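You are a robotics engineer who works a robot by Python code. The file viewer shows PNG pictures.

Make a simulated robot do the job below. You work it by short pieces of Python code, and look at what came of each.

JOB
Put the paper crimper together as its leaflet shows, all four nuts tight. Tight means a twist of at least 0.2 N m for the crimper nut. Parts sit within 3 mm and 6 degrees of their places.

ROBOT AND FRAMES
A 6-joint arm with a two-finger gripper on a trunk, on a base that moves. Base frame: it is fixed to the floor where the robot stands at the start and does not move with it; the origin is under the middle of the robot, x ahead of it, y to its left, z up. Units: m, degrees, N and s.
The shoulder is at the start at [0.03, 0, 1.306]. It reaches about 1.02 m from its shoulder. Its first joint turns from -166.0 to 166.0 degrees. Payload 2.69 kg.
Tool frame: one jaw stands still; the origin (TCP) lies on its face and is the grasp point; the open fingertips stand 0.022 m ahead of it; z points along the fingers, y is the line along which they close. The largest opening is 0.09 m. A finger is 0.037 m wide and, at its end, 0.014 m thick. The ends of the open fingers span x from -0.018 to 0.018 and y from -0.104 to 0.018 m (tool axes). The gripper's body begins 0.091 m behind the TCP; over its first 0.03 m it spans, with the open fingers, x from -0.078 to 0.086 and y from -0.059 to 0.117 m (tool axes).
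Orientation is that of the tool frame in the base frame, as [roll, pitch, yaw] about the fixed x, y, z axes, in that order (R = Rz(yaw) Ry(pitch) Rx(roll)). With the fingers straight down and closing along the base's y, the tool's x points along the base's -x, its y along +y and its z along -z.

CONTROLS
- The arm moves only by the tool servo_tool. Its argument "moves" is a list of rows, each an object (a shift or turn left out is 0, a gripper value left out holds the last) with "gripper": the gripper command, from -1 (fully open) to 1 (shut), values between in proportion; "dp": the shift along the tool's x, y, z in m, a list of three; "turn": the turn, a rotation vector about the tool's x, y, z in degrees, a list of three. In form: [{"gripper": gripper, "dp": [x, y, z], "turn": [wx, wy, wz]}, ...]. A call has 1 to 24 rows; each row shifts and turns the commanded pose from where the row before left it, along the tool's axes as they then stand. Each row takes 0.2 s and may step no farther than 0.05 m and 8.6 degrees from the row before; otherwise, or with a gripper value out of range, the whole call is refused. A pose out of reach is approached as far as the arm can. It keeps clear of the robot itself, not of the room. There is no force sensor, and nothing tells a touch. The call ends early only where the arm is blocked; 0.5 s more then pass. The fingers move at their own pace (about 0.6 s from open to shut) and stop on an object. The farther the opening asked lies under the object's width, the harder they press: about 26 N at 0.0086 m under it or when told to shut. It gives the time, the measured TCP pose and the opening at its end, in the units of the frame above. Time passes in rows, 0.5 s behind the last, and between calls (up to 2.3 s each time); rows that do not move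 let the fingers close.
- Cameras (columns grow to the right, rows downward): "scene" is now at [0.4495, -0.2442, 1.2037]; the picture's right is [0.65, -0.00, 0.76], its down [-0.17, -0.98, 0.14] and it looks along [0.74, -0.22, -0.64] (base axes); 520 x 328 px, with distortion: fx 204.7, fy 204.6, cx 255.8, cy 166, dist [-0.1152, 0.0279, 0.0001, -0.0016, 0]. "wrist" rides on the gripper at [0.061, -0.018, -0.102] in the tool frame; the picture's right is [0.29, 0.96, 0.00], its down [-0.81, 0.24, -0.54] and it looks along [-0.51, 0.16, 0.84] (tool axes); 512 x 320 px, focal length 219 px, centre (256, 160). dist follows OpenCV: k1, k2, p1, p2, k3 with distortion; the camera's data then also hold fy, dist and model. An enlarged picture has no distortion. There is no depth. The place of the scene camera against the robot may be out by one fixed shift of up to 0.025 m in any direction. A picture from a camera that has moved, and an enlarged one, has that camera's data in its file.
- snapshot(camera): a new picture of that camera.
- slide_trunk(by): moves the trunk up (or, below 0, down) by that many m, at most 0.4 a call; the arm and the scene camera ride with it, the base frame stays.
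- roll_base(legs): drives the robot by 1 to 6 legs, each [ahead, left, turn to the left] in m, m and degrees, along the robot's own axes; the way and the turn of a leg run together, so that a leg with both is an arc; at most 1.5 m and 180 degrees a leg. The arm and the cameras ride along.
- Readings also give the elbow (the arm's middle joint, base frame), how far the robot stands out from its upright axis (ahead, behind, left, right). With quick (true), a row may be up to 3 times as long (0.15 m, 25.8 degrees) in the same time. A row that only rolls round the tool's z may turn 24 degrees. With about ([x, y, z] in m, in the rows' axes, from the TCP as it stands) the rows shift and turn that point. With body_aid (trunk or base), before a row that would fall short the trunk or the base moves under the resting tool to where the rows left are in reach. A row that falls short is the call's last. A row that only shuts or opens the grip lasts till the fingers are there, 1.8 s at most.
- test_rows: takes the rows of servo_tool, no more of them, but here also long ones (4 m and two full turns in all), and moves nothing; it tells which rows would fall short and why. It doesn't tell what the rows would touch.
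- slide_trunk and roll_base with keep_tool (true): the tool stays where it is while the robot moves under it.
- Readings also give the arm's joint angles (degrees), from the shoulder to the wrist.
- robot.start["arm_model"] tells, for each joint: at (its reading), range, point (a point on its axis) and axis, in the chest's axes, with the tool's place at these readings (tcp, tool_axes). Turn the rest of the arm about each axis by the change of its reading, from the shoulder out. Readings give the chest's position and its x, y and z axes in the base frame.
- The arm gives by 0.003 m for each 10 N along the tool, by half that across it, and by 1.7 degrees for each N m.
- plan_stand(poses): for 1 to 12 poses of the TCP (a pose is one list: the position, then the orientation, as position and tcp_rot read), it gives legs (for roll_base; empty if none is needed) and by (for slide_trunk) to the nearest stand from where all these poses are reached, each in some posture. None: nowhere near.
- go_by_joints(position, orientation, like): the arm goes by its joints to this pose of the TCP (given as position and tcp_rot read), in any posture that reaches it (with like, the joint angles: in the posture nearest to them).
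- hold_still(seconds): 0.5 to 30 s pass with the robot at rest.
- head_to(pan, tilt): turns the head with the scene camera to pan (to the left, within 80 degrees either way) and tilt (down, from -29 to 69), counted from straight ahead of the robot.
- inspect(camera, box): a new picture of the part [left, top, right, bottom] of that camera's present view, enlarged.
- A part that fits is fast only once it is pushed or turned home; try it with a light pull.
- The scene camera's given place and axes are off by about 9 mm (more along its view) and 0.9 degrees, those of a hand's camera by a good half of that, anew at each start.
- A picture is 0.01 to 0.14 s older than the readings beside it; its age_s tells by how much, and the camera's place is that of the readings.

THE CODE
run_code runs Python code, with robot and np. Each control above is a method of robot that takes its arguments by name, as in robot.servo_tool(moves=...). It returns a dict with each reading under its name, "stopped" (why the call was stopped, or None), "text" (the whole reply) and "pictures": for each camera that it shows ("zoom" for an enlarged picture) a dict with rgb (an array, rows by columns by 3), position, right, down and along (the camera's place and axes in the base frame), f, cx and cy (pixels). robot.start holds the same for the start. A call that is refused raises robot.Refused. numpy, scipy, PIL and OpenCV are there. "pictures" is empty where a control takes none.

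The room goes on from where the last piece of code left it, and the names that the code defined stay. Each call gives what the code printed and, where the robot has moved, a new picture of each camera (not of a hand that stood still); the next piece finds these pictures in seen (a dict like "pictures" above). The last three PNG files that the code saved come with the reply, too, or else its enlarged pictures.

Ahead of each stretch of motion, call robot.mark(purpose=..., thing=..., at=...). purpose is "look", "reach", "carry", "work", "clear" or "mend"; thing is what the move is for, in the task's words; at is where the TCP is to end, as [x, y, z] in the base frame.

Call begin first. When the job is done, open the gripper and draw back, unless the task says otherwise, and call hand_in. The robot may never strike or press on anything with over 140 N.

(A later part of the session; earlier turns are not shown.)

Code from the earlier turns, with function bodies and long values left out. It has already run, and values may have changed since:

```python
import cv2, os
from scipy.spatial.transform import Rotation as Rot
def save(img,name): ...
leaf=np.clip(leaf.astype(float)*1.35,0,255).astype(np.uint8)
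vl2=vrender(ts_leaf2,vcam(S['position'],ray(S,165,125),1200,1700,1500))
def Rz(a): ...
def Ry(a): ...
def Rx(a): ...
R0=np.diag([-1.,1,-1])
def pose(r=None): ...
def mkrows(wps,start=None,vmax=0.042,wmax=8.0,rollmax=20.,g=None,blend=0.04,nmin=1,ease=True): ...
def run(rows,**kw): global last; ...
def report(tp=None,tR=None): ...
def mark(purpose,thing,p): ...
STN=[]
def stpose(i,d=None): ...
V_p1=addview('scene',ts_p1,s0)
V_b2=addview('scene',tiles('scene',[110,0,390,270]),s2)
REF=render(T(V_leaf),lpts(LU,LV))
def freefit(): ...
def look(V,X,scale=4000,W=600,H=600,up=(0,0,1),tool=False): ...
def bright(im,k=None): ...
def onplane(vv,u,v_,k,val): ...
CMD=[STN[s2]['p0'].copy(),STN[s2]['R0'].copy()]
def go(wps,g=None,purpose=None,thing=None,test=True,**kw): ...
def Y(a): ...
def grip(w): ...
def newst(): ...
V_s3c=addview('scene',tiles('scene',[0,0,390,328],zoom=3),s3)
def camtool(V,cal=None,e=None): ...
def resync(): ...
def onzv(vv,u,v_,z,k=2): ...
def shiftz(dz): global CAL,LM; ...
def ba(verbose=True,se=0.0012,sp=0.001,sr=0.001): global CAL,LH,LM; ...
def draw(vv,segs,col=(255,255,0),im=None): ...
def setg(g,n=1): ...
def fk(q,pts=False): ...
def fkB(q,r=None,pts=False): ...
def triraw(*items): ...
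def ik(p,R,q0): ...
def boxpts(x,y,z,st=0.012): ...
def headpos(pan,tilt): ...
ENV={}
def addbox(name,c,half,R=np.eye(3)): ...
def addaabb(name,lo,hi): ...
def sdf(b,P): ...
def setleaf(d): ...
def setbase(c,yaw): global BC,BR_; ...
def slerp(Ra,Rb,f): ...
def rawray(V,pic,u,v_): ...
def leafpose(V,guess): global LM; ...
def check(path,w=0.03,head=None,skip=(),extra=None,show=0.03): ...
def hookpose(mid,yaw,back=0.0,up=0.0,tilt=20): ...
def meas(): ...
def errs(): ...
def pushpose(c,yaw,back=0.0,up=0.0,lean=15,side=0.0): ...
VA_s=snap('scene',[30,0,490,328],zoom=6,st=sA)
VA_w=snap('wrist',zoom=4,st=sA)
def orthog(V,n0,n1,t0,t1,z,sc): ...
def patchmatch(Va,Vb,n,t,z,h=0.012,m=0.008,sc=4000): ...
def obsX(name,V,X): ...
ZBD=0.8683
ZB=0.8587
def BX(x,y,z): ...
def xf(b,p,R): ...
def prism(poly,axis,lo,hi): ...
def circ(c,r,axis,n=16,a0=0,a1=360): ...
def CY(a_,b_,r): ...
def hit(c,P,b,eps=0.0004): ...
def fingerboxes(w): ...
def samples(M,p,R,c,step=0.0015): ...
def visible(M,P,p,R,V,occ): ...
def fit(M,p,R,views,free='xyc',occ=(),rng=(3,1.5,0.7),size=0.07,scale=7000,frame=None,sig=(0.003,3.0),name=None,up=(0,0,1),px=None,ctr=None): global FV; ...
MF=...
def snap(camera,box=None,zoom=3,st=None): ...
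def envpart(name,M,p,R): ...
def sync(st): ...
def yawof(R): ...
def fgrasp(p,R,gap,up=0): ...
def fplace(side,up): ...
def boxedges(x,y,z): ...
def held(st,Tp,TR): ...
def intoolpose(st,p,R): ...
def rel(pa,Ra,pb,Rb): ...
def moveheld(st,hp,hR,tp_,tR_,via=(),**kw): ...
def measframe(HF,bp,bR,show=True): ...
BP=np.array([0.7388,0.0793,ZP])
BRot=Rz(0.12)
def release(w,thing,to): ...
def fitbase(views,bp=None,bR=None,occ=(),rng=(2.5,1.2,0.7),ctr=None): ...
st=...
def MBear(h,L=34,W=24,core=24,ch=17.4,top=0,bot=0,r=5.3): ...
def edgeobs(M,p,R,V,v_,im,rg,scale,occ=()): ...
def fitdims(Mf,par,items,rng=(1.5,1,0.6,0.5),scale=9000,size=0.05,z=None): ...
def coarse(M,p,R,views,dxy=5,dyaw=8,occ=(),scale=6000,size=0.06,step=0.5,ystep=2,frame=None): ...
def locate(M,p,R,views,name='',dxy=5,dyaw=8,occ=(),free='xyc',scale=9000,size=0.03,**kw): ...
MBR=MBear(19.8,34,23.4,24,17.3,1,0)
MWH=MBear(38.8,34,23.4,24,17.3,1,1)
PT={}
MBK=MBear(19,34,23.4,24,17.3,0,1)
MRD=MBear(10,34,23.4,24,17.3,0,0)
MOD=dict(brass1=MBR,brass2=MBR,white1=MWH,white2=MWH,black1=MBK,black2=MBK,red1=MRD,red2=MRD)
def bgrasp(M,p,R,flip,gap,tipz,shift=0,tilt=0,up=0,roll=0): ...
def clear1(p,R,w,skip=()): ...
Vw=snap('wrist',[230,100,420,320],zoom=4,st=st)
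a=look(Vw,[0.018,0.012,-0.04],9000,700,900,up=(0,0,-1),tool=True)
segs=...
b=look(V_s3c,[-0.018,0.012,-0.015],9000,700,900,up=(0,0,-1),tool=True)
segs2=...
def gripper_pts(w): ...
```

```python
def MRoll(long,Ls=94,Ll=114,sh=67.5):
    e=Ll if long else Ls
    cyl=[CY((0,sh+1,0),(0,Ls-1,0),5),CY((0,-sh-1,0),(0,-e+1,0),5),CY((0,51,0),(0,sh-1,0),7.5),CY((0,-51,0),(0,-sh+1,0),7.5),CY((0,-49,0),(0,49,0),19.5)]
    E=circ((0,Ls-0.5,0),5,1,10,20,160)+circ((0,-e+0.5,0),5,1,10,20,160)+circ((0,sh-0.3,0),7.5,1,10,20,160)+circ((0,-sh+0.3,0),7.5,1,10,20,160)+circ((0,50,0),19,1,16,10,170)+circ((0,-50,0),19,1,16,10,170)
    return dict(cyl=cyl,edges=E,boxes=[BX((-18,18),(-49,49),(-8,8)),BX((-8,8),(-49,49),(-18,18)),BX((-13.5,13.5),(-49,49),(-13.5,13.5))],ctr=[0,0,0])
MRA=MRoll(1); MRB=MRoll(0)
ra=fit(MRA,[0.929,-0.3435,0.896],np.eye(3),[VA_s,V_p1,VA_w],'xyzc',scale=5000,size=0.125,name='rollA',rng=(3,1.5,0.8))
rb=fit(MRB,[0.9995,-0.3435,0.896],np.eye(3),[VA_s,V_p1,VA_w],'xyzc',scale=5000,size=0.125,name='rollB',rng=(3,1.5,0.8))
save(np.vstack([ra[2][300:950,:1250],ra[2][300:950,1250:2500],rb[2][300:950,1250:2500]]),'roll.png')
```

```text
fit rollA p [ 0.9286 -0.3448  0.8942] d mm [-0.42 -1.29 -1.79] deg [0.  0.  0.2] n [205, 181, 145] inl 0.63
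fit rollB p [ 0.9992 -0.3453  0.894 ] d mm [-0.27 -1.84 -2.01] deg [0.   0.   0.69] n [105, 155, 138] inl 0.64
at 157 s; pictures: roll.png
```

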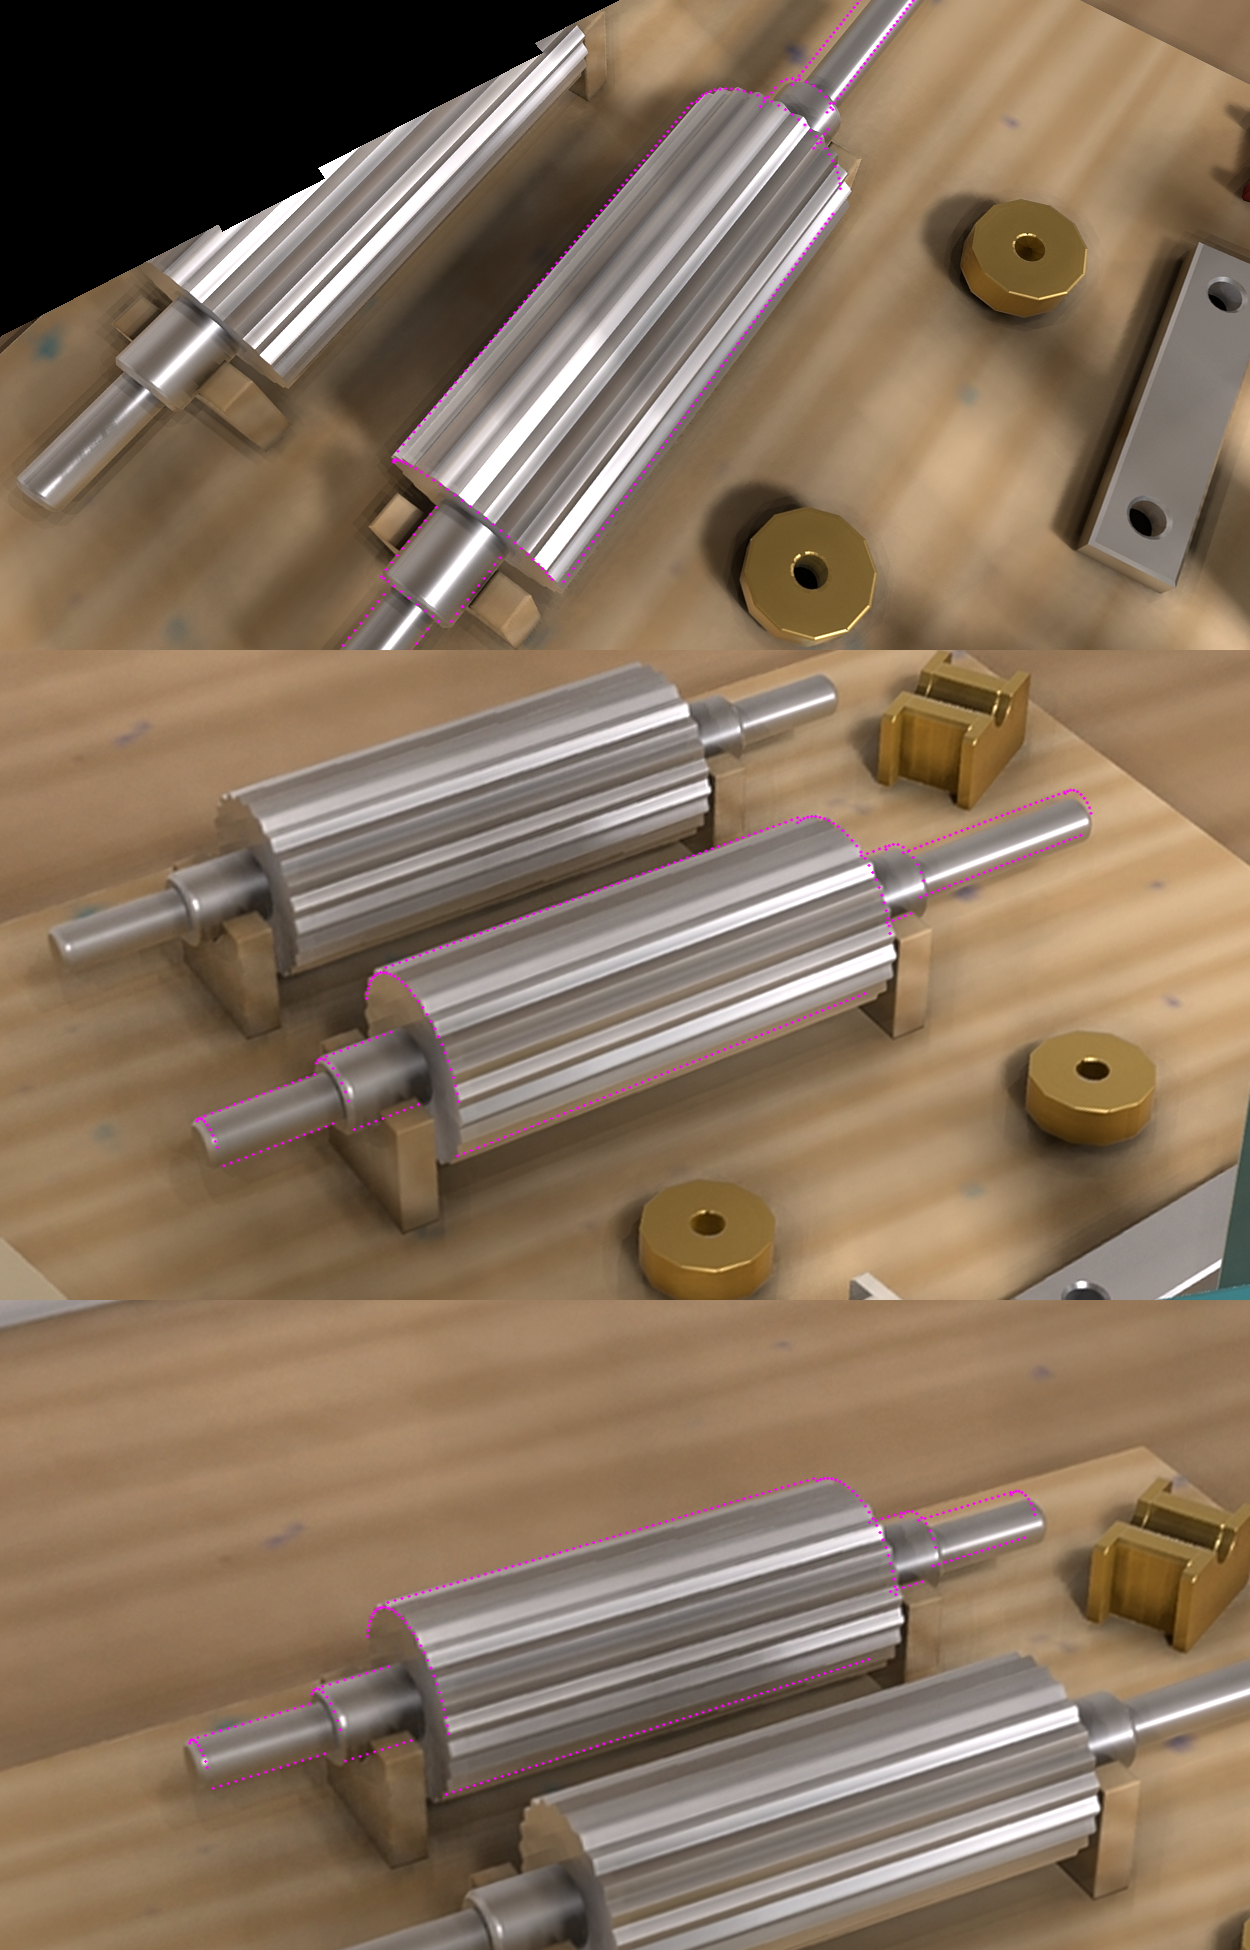

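```python
for nm,n_,t1 in [('rollA',0.9282,-0.459),('rollB',0.9985,-0.4405)]:
    addaabb(nm+':0',[n_-0.02,-0.395,0.874],[n_+0.02,-0.295,0.914]); addaabb(nm+':1',[n_-0.005,t1,0.889],[n_+0.005,-0.25,0.899])
for shift in (0,0.003,0.005):
    p,R=bgrasp(MBR,*PT['brass2'][:2],0,0.003,0.004,shift); print(shift,[(round(float(d)*1000,1),n,e) for d,n,e in clear1(p,R,0.034,['brass2','board','bench'])])
g_=CMD[0].copy(); Rg=CMD[1].copy()
release(0.036,'side frame',g_+[0,0.005,0.1])
e0=bgrasp(MBR,*PT['brass2'][:2],0,0.004,0.004,0.003,up=0.032)
wps=[(g_+[0,0.005,0.008],Rg),(g_+[0,0.005,0.10],Rg),([0.86,-0.25,1.02],slerp(Rg,e0[1],0.7)),(e0[0]+[-0.02,0.02,0.04],e0[1]),e0]
rows,path=mkrows(wps,start=CMD,blend=0.02); check(path,0.036,show=0.02)
r=go(wps,purpose='reach',thing='lower bearing',blend=0.025)
def both(wbox=[130,0,380,220],sbox=[130,130,400,328],wz=5,sz=4):
    st=newst(); return st,snap('wrist',wbox,zoom=wz,st=st),snap('scene',sbox,zoom=sz,st=st)
st,Vw,Vs=both(); errs()
o=locate(MBR,*PT['brass2'][:2],[Vw,Vs],'brass2',dxy=4,dyaw=8,free='xyzc',sig=(0.002,3)); save(o[2],'fit.png'); print(rel(*o[:2],*stpose(st)))
```

```text
0 [(2.8, 'fix', 'rollB:1'), (24.4, 'mov', 'rollA:1'), (37.3, 'fix', 'cradlerollB1')]
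0.003 [(5.3, 'fix', 'rollB:1'), (27.4, 'mov', 'rollA:1'), (39.8, 'fix', 'cradlerollB1')]
0.005 [(7.1, 'fix', 'rollB:1'), (29.3, 'mov', 'rollA:1'), (41.5, 'fix', 'cradlerollB1')]
p [0.7129 0.0082 0.9363] open 0.0358 J [-8.1, -2.0, 0.0, 135.7, -0.5, 46.7, 9.4] err mm [-0.6  0.7  0.5] rot [-0.15  0.38  0.27]
J range [-8. -9. 39. -0. 49.  9.] [ 36.  59. 134.   0.  82.  24.]
[(('fix', 'fR:0'), 5, 0), (('fix', 'rollB:1'), 10, 17), (('fix', 'rod0'), 10, 0), (('mov', 'fR:0'), 15, 0), (('fix', 'brass2:1'), 17, 17), (('fix', 'brass2:2'), 18, 17), (('mov', 'rod0'), 20, 1)]
p [ 1.0074 -0.4616  0.9256] open 0.0358 J [35.8, 56.9, 0.0, 42.1, -0.2, 80.7, 24.1] err mm [ 2.6  4.  -0.7] rot [-0.14  0.03  0.47]
settled err mm [ 2.7  3.6 -1.1] rot [-0.13  0.19  0.33]
fit brass2 (coarse [0.  0.5], yaw -60.8) p [ 0.9892 -0.4709  0.8688] d mm [-0.04  0.1   0.5 ] deg [0.   0.   0.45] n [143, 38] inl 0.86
(array([  1.96, -20.03,  56.51]), array([   2.96, -179.96,    0.36]))
at 162 s; pictures: scene, wrist, fit.png
```

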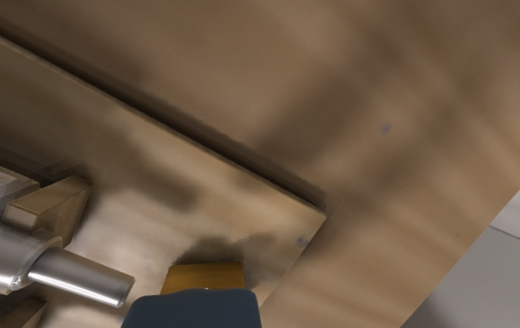

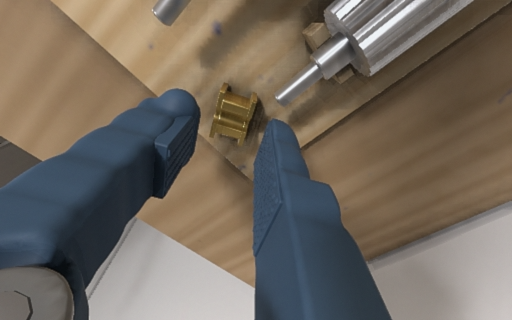

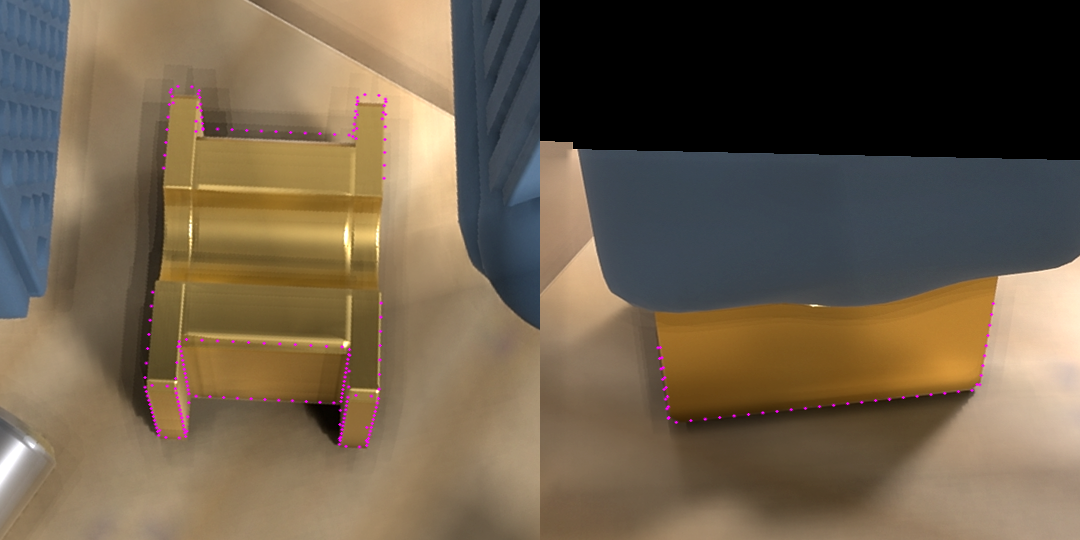

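```python
EOFF=np.eye(3)
def sync(st,alpha=0.25):
    global EOFF
    RC=CMD[1]@EOFF; Rm=STN[st]['R0']
    RC=slerp(RC,Rm,alpha)
    CMD[0],CMD[1]=STN[st]['p0'].copy(),Rm.copy(); EOFF=Rm.T@RC
def go(wps,g=None,purpose=None,thing=None,test=True,quiet=False,**kw):
    rows,path=mkrows([(p,R@EOFF) for p,R in wps],start=(CMD[0],CMD[1]@EOFF),g=g,**kw)
    if test:
        tx=robot.test_rows(moves=rows[:24])['text']
        if 'every row is in reach' not in tx: print(tx); raise RuntimeError('not in reach')
    if purpose: mark(purpose,thing,wps[-1][0])
    r=run(rows)
    if r['stopped']: CMD[0],CMD[1]=pose(); raise RuntimeError('stopped: '+str(r['stopped']))
    CMD[0],CMD[1]=np.array(wps[-1][0],float),wps[-1][1].copy()
    if not quiet: report(*CMD)
    return r
sync(st,1.0); PT['brass2']=o
r=go([bgrasp(MBR,*o[:2],0,0.0025,0.004,0.002,up=0.017),bgrasp(MBR,*o[:2],0,0.0005,0.004,0.002)],purpose='reach',thing='lower bearing',vmax=0.012,blend=0.006)
setg(1.0); envpart('brass2',None,0,0)
HB=(CMD[1].T@(o[0]-CMD[0])+[0,0.0005,0],CMD[1].T@o[1]); print(HB)
def toolfor(H,p,R):
    Rt=R@H[1].T; return np.array(p)-Rt@H[0],Rt
def slot(side,z,bp=None,bR=None): 
    bp=BP if bp is None else bp; bR=BRot if bR is None else bR
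    return bp+bR@[0,0.08*side,z],bR
tp,tR=toolfor(HB,*slot(1,0.112)); g_=CMD[0].copy(); Rg=CMD[1].copy()
wps=[(g_+[0,0,0.04],Rg),([0.88,-0.3,1.02],slerp(Rg,tR,0.3)),(tp+[0,-0.12,0.027],slerp(Rg,tR,0.95)),(tp+[0,0,0.022],tR),(tp,tR)]
heldB=HB[0]+boxpts((-.017,.017),(-.012,.012),(0,.02),0.006)@HB[1].T
rows,path=mkrows(wps,start=CMD,blend=0.02); check(path,0.0234,extra=heldB,show=0.02)
last=robot.head_to(pan=4,tilt=8)
r=go(wps,purpose='carry',thing='lower bearing',blend=0.025)
st,Vw,Vs=both([120,0,380,260],[100,100,400,328]); errs()
MFR=dict(MF,cyl=[CY((a_,0,105),(a_,0,117),3) for a_ in (-29,29)],ctr=[0,0,0.095])
def measB(M,H,side,st,views,fp=None,free='xyzabc',rng=(1.5,0.8,0.5),sig=(0.0015,2)):
    h=fit(M,*held(st,*H),views,free,scale=10000,size=0.035,name='held',frame=stpose(st)[1],rng=rng,sig=sig,occ=[b for k,b in ENV.items() if k.startswith('fL' if side>0 else 'fR')] if False else ())
    f=fit(MFR,*(fp or slot(side,0)),views,'xyzc',scale=7000,size=0.05,name='frame',occ=[xf(b,*h[:2]) for b in M['boxes']],rng=(2.5,1.2,0.6))
    print('part rel. to frame',rel(*h[:2],*f[:2])); save(np.vstack([h[2],f[2]]),'fit.png'); return h,f
h,f=measB(MBR,HB,1,st,[Vw,Vs])
```

```text
p [ 1.0006 -0.4664  0.8961] open 0.0358 J [36.4, 57.3, 0.0, 46.1, -0.2, 76.7, 25.6] err mm [-0.8 -0.1  1.3] rot [ 0.07  0.27 -0.08]
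p [ 1.0011 -0.4677  0.8958] open 0.0230 J [36.6, 57.2, 0.0, 46.2, 0.3, 76.6, 25.3] err mm [-0.3 -1.4  1. ] rot [ 0.41 -0.11  0.02]
(array([ 0.002 , -0.0124,  0.026 ]), array([[-1., -0.,  0.],
       [ 0.,  1.,  0.],
       [ 0.,  0., -1.]]))
J range [-30.  -5.  43.  -0.  60.  12.] [ 36.  57. 121.   0.  79.  32.]
[(('fix', 'rollB:1'), 7, 0), (('held', 'fL:0'), 8, 19), (('held', 'fL:1'), 8, 19), (('held', 'rod2'), 9, 19), (('held', 'rod3'), 9, 19), (('held', 'rollB:1'), 10, 0), (('fix', 'rod3'), 12, 19), (('fix', 'fL:1'), 13, 19), (('fix', 'fL:0'), 13, 19), (('mov', 'rod3'), 14, 19), (('fix', 'rod2'), 15, 19), (('mov', 'fL:1'), 16, 19), (('mov', 'fL:0'), 16, 19), (('mov', 'rod2'), 17, 19), (('held', 'rod1'), 18, 14)]
p [0.7397 0.1709 1.0141] open 0.0230 J [-30.3, 2.7, 0.0, 116.7, 0.1, 60.6, 31.8] err mm [-0.9 -0.8  1.1] rot [ 0.2   0.1  -0.12]
settled err mm [-1.3 -1.5  1. ] rot [-0.04  0.1  -0.05]
fit held p [0.7369 0.1579 0.9878] d mm [0.33 0.13 0.26] deg [ 0.24  2.   -0.19] n [87, 0] inl 0.97
fit frame p [0.7393 0.1589 0.8755] d mm [ 0.63 -0.44  0.51] deg [0.   0.   0.24] n [154, 175] inl 0.97
part rel. to frame (array([ -2.37,  -0.94, 112.29]), array([-0.27,  2.1 , -0.11]))
at 170 s; pictures: scene, wrist, fit.png
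```

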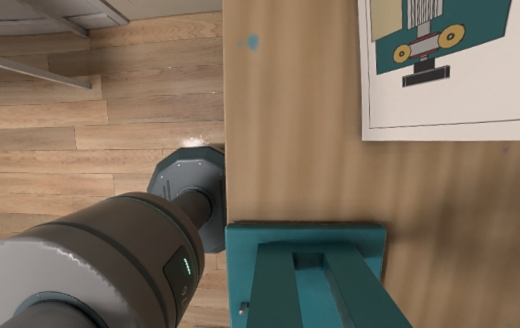

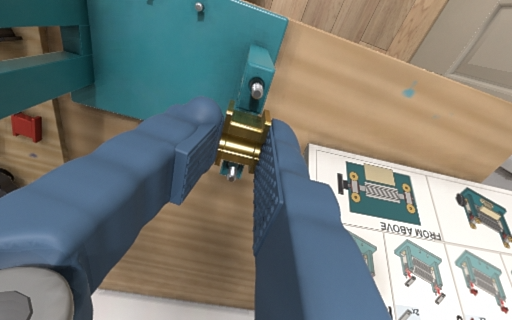

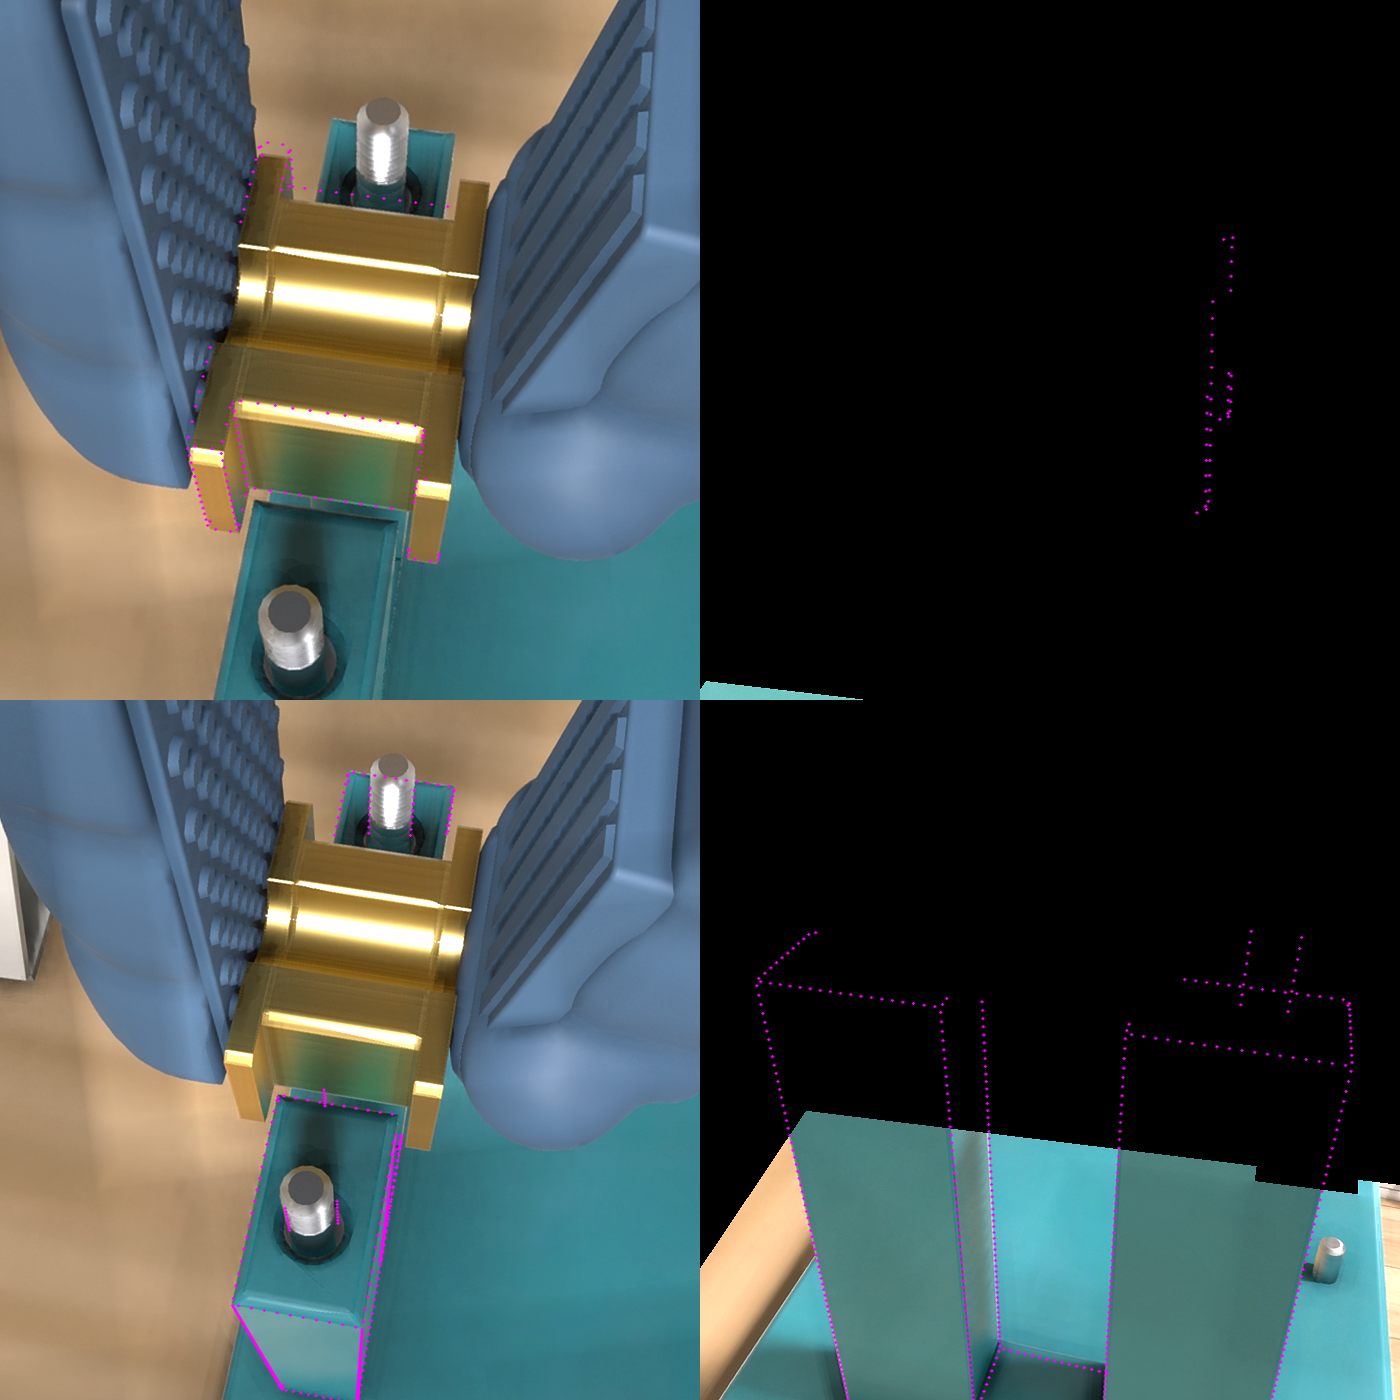

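```python
def seg(a_,b_): return (np.array(a_,float)/1000,np.array(b_,float)/1000)
def MBear(h,L=34,W=23.4,core=24,ch=17.3,top=0,bot=0,r=5.3,c=1.0):
    hl,hw,hc,hh=L/2,W/2,core/2,ch/2; E=[]; Bx=[]
    for sx in (1,-1):
        for x,z in [(hc-c,0),(hc,c),(hc,h-c),(hc-c,h)]: E.append(seg((sx*x,-hh,z),(sx*x,hh,z)))
        for sy in (1,-1):
            for x,z in [(hl-c,0),(hl,c),(hl,h-c),(hl-c,h)]: E.append(seg((sx*x,sy*hh,z),(sx*x,sy*hw,z)))
            for y in (hh,hw): E.append(seg((sx*hl,sy*y,c),(sx*hl,sy*y,h-c)))
            E.append(seg((sx*hc,sy*hh,c),(sx*hc,sy*hh,h-c)))
            for z,cut in ((0,bot),(h,top)):
                E.append(seg((sx*(hl-c),sy*hw,z),(sx*((r+1) if cut else 0),sy*hw,z))); E.append(seg((sx*(hl-c),sy*hh,z),(sx*hc,sy*hh,z)))
    for (x,y0,y1) in [(hl,-hw,-hh),(hl,hh,hw),(hc,-hh-1,hh+1)]: Bx+=[BX((-x,x),(y0,y1),(c,h-c)),BX((-x+c,x-c),(y0,y1),(0,h))]
    return dict(edges=E,boxes=Bx,ctr=[0,0,h/2000],h=h/1000,W=W/1000)
MBR=MBear(19.8,top=1); MWH=MBear(38.8,top=1,bot=1); MBK=MBear(19,bot=1); MRD=MBear(10)
def MFrame(H=104,th=16,slot_=25,c=1.0,rods=True):
    E=[]; Bx=[BX((-14,14),(-th/2,th/2),(0,12))]
    for sx in (1,-1):
        x0,x1=sx*slot_/2,sx*40
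        for x in (x0,x1):
            E+=[seg((x,y,(12 if x==x0 else 0)),(x,y,H-c)) for y in (-th/2,th/2)]+[seg((x,-th/2,H-c),(x,th/2,H-c))]
        for y in (-th/2,th/2): E+=[seg((x0,y,H-c),(x1,y,H-c)),seg((x0+sx*c,y-np.sign(y)*c,H),(x1-sx*c,y-np.sign(y)*c,H)),seg((0,y,0),(x1,y,0))]
        E+=[seg((x,-th/2+c,H),(x,th/2-c,H)) for x in (x0+sx*c,x1-sx*c)]+[seg((x1,-th/2,0),(x1,th/2,0))]
        lo,hi=sorted((x0,x1)); Bx+=[BX((lo,hi),(-th/2,th/2),(0,H-c)),BX((lo+c,hi-c),(-th/2+c,th/2-c),(0,H))]
    return dict(edges=E,boxes=Bx,ctr=[0,0,0.098])
MFR=MFrame()
_fb=fingerboxes
def fingerboxes(w):
    L=[BX((-18.5,18.5),(0.2,11),(5,23)),BX((-18.5,18.5),(0.2,14),(-30,5)),BX((-19,19),(0.2,22),(-91,-28))]
    piv=np.array([-0.055,-0.084]); tip=np.array([-w-0.0095,piv[1]+np.sqrt(0.1**2-(w+0.0095-0.055)**2)]); d=(tip-piv)/0.1
    Rm=np.array([[1,0,0],[0,d[1],d[0]],[0,-d[0],d[1]]])
    for s0,s1,th in [(0.8,1.07,0.0068),(0.45,0.8,0.0125),(-0.2,0.45,0.02)]:
        c=piv+d*0.1*(s0+s1)/2; L.append((np.array([0,*c]),np.array([0.018,th,0.05*(s1-s0)]),Rm))
    return L
def measB(M,H,side,st,views,fp=None,free='xyzabc',rng=(1.0,0.6,0.4),sig=(0.001,0.7),occ=()):
    h=fit(M,*held(st,*H),views[:1],free,scale=12000,size=0.029,name='held',frame=stpose(st)[1],rng=rng,sig=sig,occ=occ)
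    f=fit(MFR,*(fp or slot(side,0)),views,'xyzc',scale=8000,size=0.0435,name='frame',occ=[xf(b,*h[:2]) for b in M['boxes']]+list(occ),rng=(2,1.0,0.5),ctr=[-0.005,0,0.1])
    print('part rel. to frame',rel(*h[:2],*f[:2])); save(np.hstack([h[2],f[2][:,:696]]),'fit.png'); return h,f
h,f=measB(MBR,HB,1,st,[Vw,Vs])
```

```text
fit held p [0.7371 0.1579 0.9869] d mm [0.09 0.11 1.14] deg [ 0.27  0.08 -0.11] n [127] inl 0.99
fit frame p [0.7393 0.1588 0.8764] d mm [ 0.63 -0.46  1.38] deg [0.   0.   0.21] n [197, 118] inl 0.97
part rel. to frame (array([ -2.13,  -0.95, 110.54]), array([-0.31,  0.18, -0.15]))
at 170 s; pictures: fit.png
```

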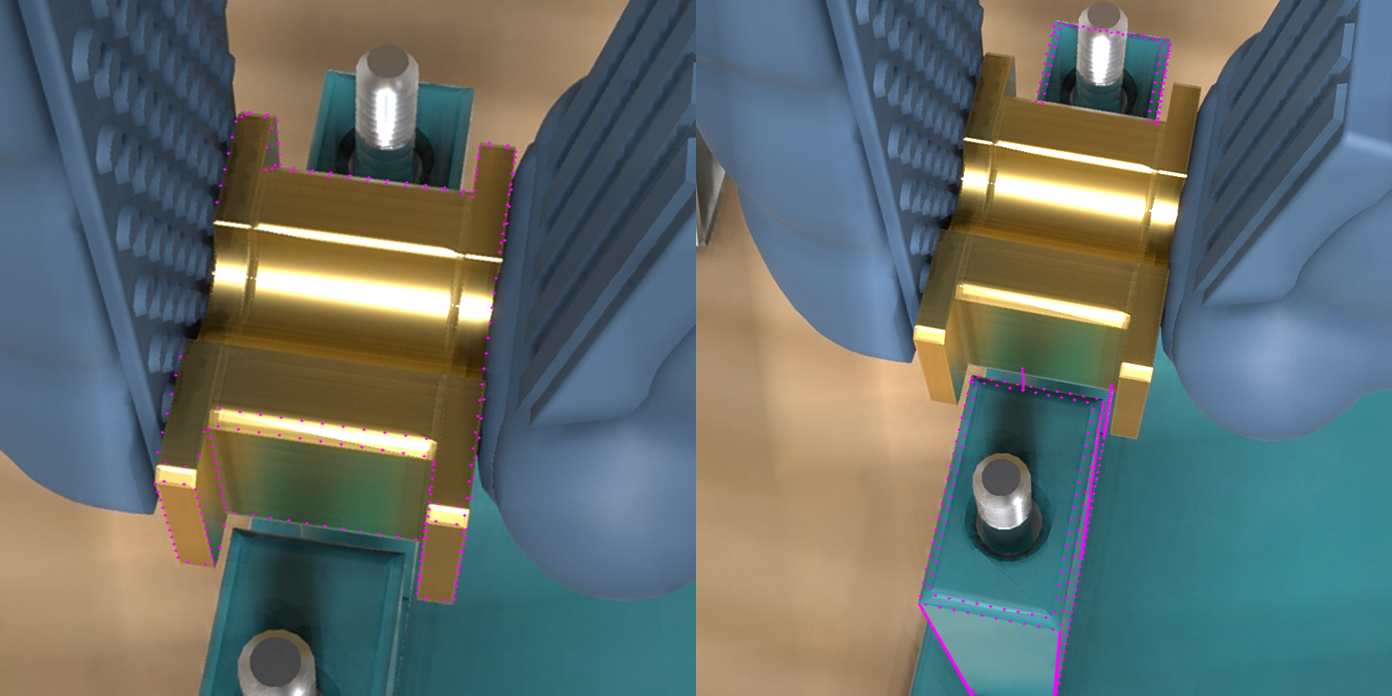

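```python
def insert(M,side,st,h,f,zseat,thing,Htop=0.104,tol=0.9,occ=()):
    Rf=f[1]@(Rz(180) if (f[1].T@h[1])[0,0]<0 else np.eye(3)); H=intoolpose(st,*h[:2])
    d=f[1].T@(h[0]-f[0])
    if max(abs(d[0]),abs(d[1]))>tol/1000:
        moveheld(st,*h[:2],f[0]+[0,0,Htop+0.002],Rf,purpose='carry',thing=thing,vmax=0.003)
        st,Vw,Vs=both([150,40,340,220],[150,200,400,328]); h,f=measB(M,H,side,st,[Vw,Vs],fp=f[:2],sig=(0.0004,0.3),occ=occ)
        d=f[1].T@(h[0]-f[0])
        if max(abs(d[0]),abs(d[1]))>0.0018: print('still off'); return st,h,f,False
    z1=max(Htop-0.010,zseat-0.0005)
    moveheld(st,*h[:2],f[0]+[0,0,z1],Rf,via=[(f[0]+[0,0,min(d[2],Htop+0.001)],Rf)],purpose='carry',thing=thing,vmax=0.004,blend=0.0005)
    p,R=errs()
    if p[2]-CMD[0][2]>0.0035: print('blocked'); return st,h,f,False
    if z1>zseat:
        go([(CMD[0]-[0,0,z1-zseat+0.0005],CMD[1])],vmax=0.013); errs()
    return st,h,f,True
st,h,f,ok=insert(MBR,1,st,h,f,0.012,'lower bearing')
H=intoolpose(st,*h[:2]); st2,Vw,Vs=both([120,0,380,320],[100,100,400,328],wz=4); print(rel(*held(st2,*H),*f[:2]))
```

```text
p [0.7415 0.1699 1.0092] open 0.0230 J [-30.2, 3.3, 0.0, 116.7, 0.1, 60.0, 31.6] err mm [ 0.3 -1.1 -0.4] rot [-0.07  0.18 -0.22]
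fit held p [0.7397 0.1581 0.9821] d mm [ 0.01 -0.01  0.04] deg [ 0.03  0.04 -0.02] n [145] inl 0.99
fit frame p [0.7388 0.1585 0.8767] d mm [-0.45 -0.32  0.33] deg [0.   0.   0.14] n [166, 93] inl 0.86
part rel. to frame (array([  0.93,  -0.45, 105.44]), array([-0.32,  0.07, -0.23]))
p [0.7412 0.1708 0.9989] open 0.0230 J [-30.3, 3.5, 0.0, 118.1, 0.3, 57.7, 31.1] err mm [0.4 0.1 0.9] rot [ 0.2  -0.28  0.4 ]
settled err mm [-0.2  0.2  1.4] rot [ 0.1  -0.2   0.35]
p [0.7419 0.1723 0.9181] open 0.0230 J [-30.3, 10.0, 0.0, 124.5, 0.3, 44.8, 31.1] err mm [1.1 1.6 2.6] rot [ 0.2  -0.28  0.4 ]
settled err mm [0.4 0.9 2.5] rot [-0.   -0.19  0.33]
(array([ 0.56,  0.93, 13.96]), array([-0.01, -0.19,  0.19]))
at 175 s; pictures: scene, wrist, fit.png
```

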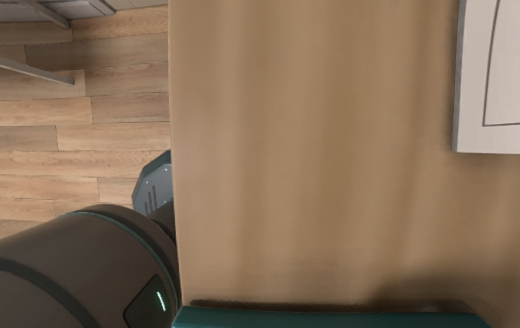

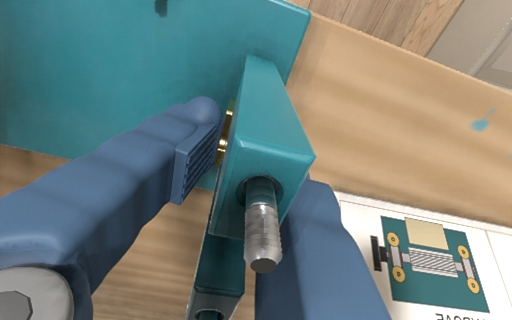

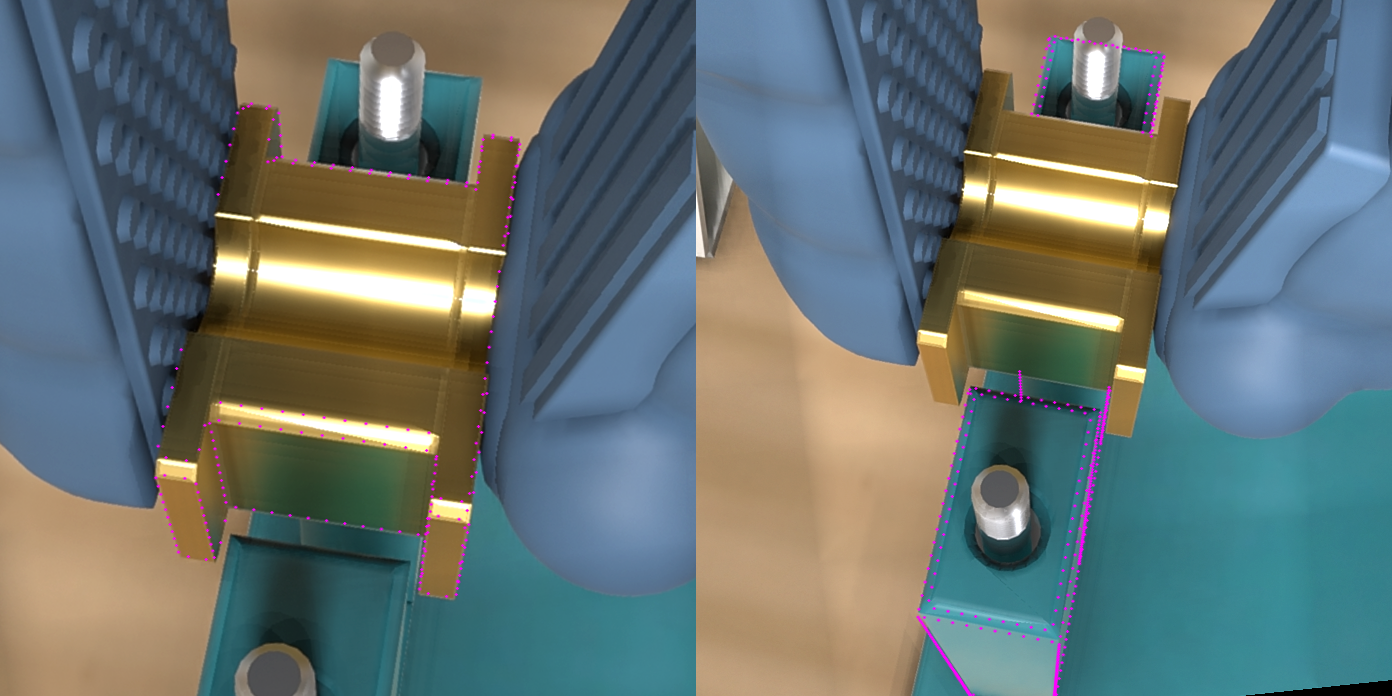

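```python
print(CMD[0], yawof(CMD[1]@R0.T), np.degrees(Rot.from_matrix(EOFF).as_rotvec())); print({k:last[k] for k in last if k not in('pictures','text')})
print({k:(np.round(v[0],4),round(yawof(v[1]),1)) for k,v in PT.items()})
st,Vw,Vs=both([100,0,400,320],[100,100,420,328])
a=look(Vw,slot(1,0.04)[0],5000,800,800); b=look(Vs,slot(1,0.04)[0],5000,800,800)
save(np.hstack([bright(a['rgb']),bright(b['rgb'])]),'a.png')
```

```text
[0.7408 0.1707 0.9155] 0.19724259911618516 [-0.239  -0.0831 -0.1123]
{'stopped': None, 't': 174.7, 'position': [0.7566, -0.0879, 0.9181], 'tcp_rot': [179.5, 0.4, 160.9], 'opening': 0.023, 'joint angles': [-30.3, 10.0, 0.0, 124.5, 0.3, 44.8, 31.1], 'elbow': [0.4604, -0.1529, 1.3926], "joints allow a turn about the tool's z of": [140.0, -200.0], 'trunk travel left (down, up)': [-0.066, 0.474], 'robot x, y, heading': [0.3274, -0.1644, -18.3], 'stands out': [0.444, 0.27, 0.332, 0.27], 'chest position': [0.3299, -0.166, 0.9986], 'chest axes': [[0.9506, -0.3104, -0.0019], [0.3104, 0.9506, -0.0009], [0.0021, 0.0003, 1.0]], 'head pan, tilt': [4.1, 8.0]}
{'brass1': (array([ 1.0195, -0.1112,  0.8683]), np.float64(-40.8)), 'brass2': (array([ 0.9892, -0.4709,  0.8688]), np.float64(-60.3)), 'white1': (array([ 0.8616, -0.1221,  0.8683]), np.float64(-10.7)), 'white2': (array([ 0.8049, -0.3175,  0.8683]), np.float64(6.5)), 'black1': (array([ 1.0154, -0.1576,  0.8683]), np.float64(-25.4)), 'black2': (array([ 0.754 , -0.0785,  0.8683]), np.float64(-69.9)), 'red1': (array([ 0.8559, -0.0729,  0.8683]), np.float64(-9.7)), 'red2': (array([ 0.8206, -0.4862,  0.8683]), np.float64(13.0))}
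at 175 s; pictures: a.png
```

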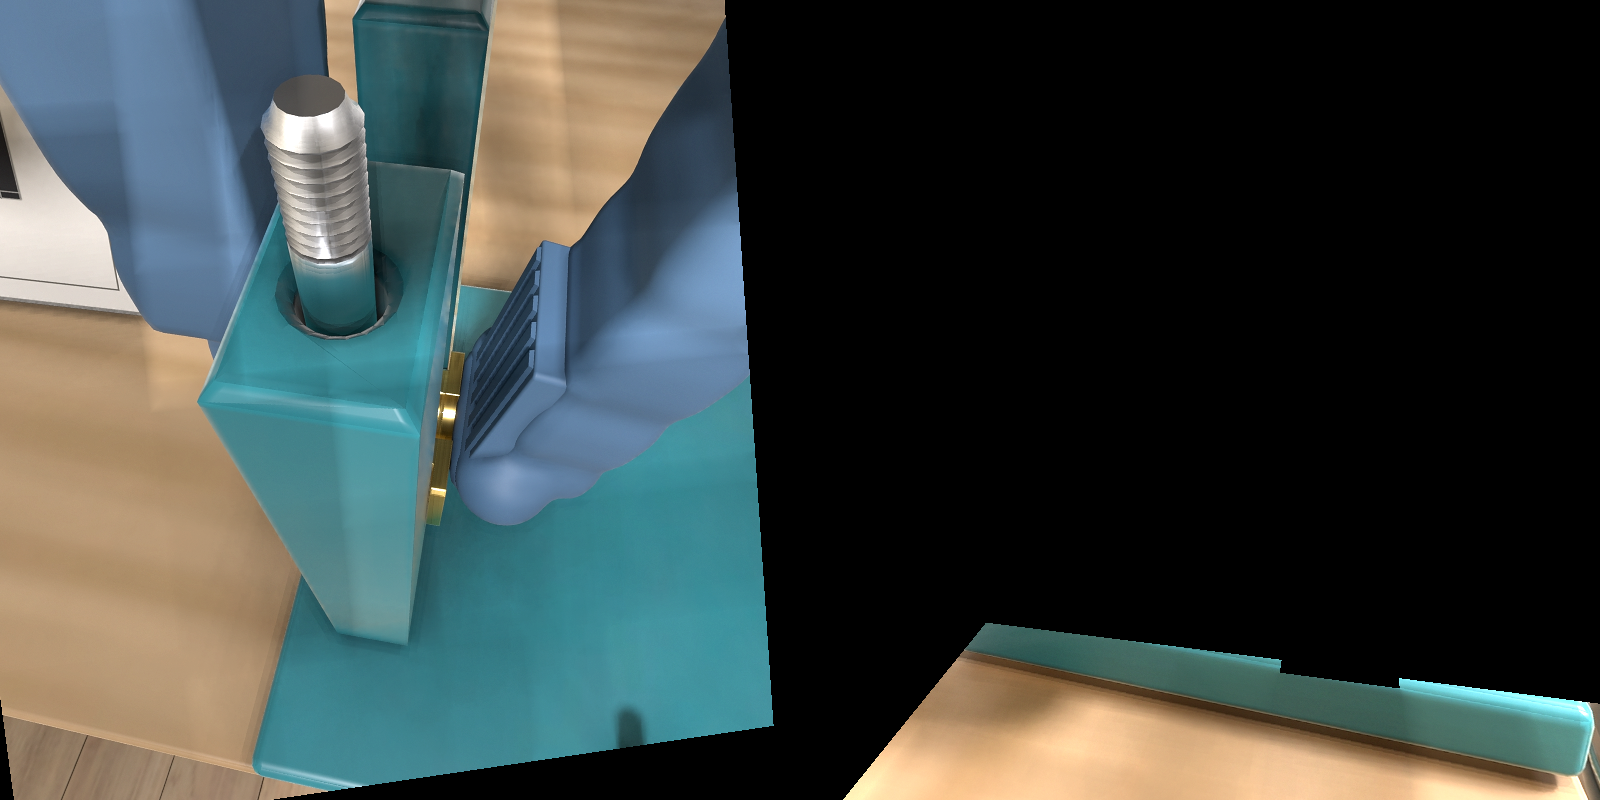

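```python
s=robot.snapshot(camera='scene')['pictures']['scene']; w=robot.snapshot(camera='wrist')['pictures']['wrist']
save(np.hstack([cv2.resize(s['rgb'],(1040,656)),cv2.resize(w['rgb'],(1024,656))]),'a.png')
print(type(leaf), getattr(leaf,'shape',None), type(vl2), type(REF))
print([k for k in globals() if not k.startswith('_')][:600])
```

```text
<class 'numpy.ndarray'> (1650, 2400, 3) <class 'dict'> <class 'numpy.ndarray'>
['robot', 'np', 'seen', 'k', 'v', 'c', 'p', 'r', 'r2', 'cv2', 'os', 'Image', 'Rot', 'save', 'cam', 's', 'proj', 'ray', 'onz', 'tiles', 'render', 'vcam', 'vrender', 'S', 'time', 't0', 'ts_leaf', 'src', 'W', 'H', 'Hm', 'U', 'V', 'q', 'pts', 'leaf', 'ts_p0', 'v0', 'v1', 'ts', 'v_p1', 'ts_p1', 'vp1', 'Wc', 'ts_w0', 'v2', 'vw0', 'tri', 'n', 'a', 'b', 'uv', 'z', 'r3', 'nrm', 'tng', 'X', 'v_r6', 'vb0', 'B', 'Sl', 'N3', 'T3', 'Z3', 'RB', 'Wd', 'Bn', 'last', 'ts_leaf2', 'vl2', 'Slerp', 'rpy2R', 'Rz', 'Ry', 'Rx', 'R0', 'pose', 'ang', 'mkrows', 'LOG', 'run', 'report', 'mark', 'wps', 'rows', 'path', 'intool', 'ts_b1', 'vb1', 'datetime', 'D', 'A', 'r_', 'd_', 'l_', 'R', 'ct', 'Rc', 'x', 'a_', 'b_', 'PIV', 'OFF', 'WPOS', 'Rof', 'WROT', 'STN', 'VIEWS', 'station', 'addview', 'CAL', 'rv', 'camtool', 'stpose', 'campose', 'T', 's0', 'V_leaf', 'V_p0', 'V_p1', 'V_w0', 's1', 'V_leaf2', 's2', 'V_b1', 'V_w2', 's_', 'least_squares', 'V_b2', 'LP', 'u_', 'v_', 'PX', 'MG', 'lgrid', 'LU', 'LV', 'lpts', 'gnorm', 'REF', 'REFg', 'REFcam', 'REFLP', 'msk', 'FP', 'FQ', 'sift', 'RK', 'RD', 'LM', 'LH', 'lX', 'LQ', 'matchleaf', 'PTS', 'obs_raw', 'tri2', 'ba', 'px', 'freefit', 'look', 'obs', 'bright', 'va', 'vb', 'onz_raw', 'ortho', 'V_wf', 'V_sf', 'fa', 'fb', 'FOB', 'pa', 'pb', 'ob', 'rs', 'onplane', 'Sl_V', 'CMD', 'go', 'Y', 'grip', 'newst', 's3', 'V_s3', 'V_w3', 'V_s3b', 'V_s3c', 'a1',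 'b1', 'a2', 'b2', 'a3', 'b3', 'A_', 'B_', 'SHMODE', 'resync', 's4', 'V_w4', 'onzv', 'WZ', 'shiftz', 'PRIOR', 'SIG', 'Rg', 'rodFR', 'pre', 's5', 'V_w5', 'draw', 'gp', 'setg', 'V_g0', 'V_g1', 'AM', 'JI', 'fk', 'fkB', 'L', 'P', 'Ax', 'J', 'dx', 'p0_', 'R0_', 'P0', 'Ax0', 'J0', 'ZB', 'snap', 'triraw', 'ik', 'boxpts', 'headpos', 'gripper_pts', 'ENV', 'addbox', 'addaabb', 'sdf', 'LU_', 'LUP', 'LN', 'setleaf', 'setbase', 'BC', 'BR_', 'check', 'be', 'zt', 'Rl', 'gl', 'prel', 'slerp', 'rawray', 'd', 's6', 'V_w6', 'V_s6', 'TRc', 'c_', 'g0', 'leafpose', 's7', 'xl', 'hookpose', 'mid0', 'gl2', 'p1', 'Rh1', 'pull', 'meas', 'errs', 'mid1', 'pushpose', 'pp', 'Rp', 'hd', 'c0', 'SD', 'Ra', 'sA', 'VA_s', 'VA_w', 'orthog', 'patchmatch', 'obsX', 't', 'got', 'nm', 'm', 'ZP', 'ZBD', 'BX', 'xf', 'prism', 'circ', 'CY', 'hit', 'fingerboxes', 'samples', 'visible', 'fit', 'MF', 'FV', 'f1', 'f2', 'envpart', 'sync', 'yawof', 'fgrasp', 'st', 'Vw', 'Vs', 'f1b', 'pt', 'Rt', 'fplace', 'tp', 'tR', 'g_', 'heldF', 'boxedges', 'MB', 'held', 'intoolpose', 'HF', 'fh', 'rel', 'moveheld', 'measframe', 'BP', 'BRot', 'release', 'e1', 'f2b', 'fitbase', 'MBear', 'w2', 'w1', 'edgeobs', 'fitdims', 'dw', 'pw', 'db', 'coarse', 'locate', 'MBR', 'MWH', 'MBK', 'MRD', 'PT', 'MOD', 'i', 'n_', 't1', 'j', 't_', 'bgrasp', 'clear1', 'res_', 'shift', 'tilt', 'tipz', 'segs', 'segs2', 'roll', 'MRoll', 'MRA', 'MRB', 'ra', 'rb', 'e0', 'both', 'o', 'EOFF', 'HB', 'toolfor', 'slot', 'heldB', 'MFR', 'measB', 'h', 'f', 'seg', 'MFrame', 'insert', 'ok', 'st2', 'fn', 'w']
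at 175 s; pictures: none, as the robot has not moved
```

```python
s=robot.snapshot(camera='scene')['pictures']['scene']; w=robot.snapshot(camera='wrist')['pictures']['wrist']
save(np.hstack([cv2.resize(s['rgb'],(780,492)),cv2.resize(w['rgb'],(768,492))]),'a.png')
save(cv2.resize(leaf,(1600,1100),interpolation=cv2.INTER_AREA),'b.png')
print(os.getcwd())
```

```text
/workdir/runs/start0
at 175 s; pictures: a.png, b.png
```

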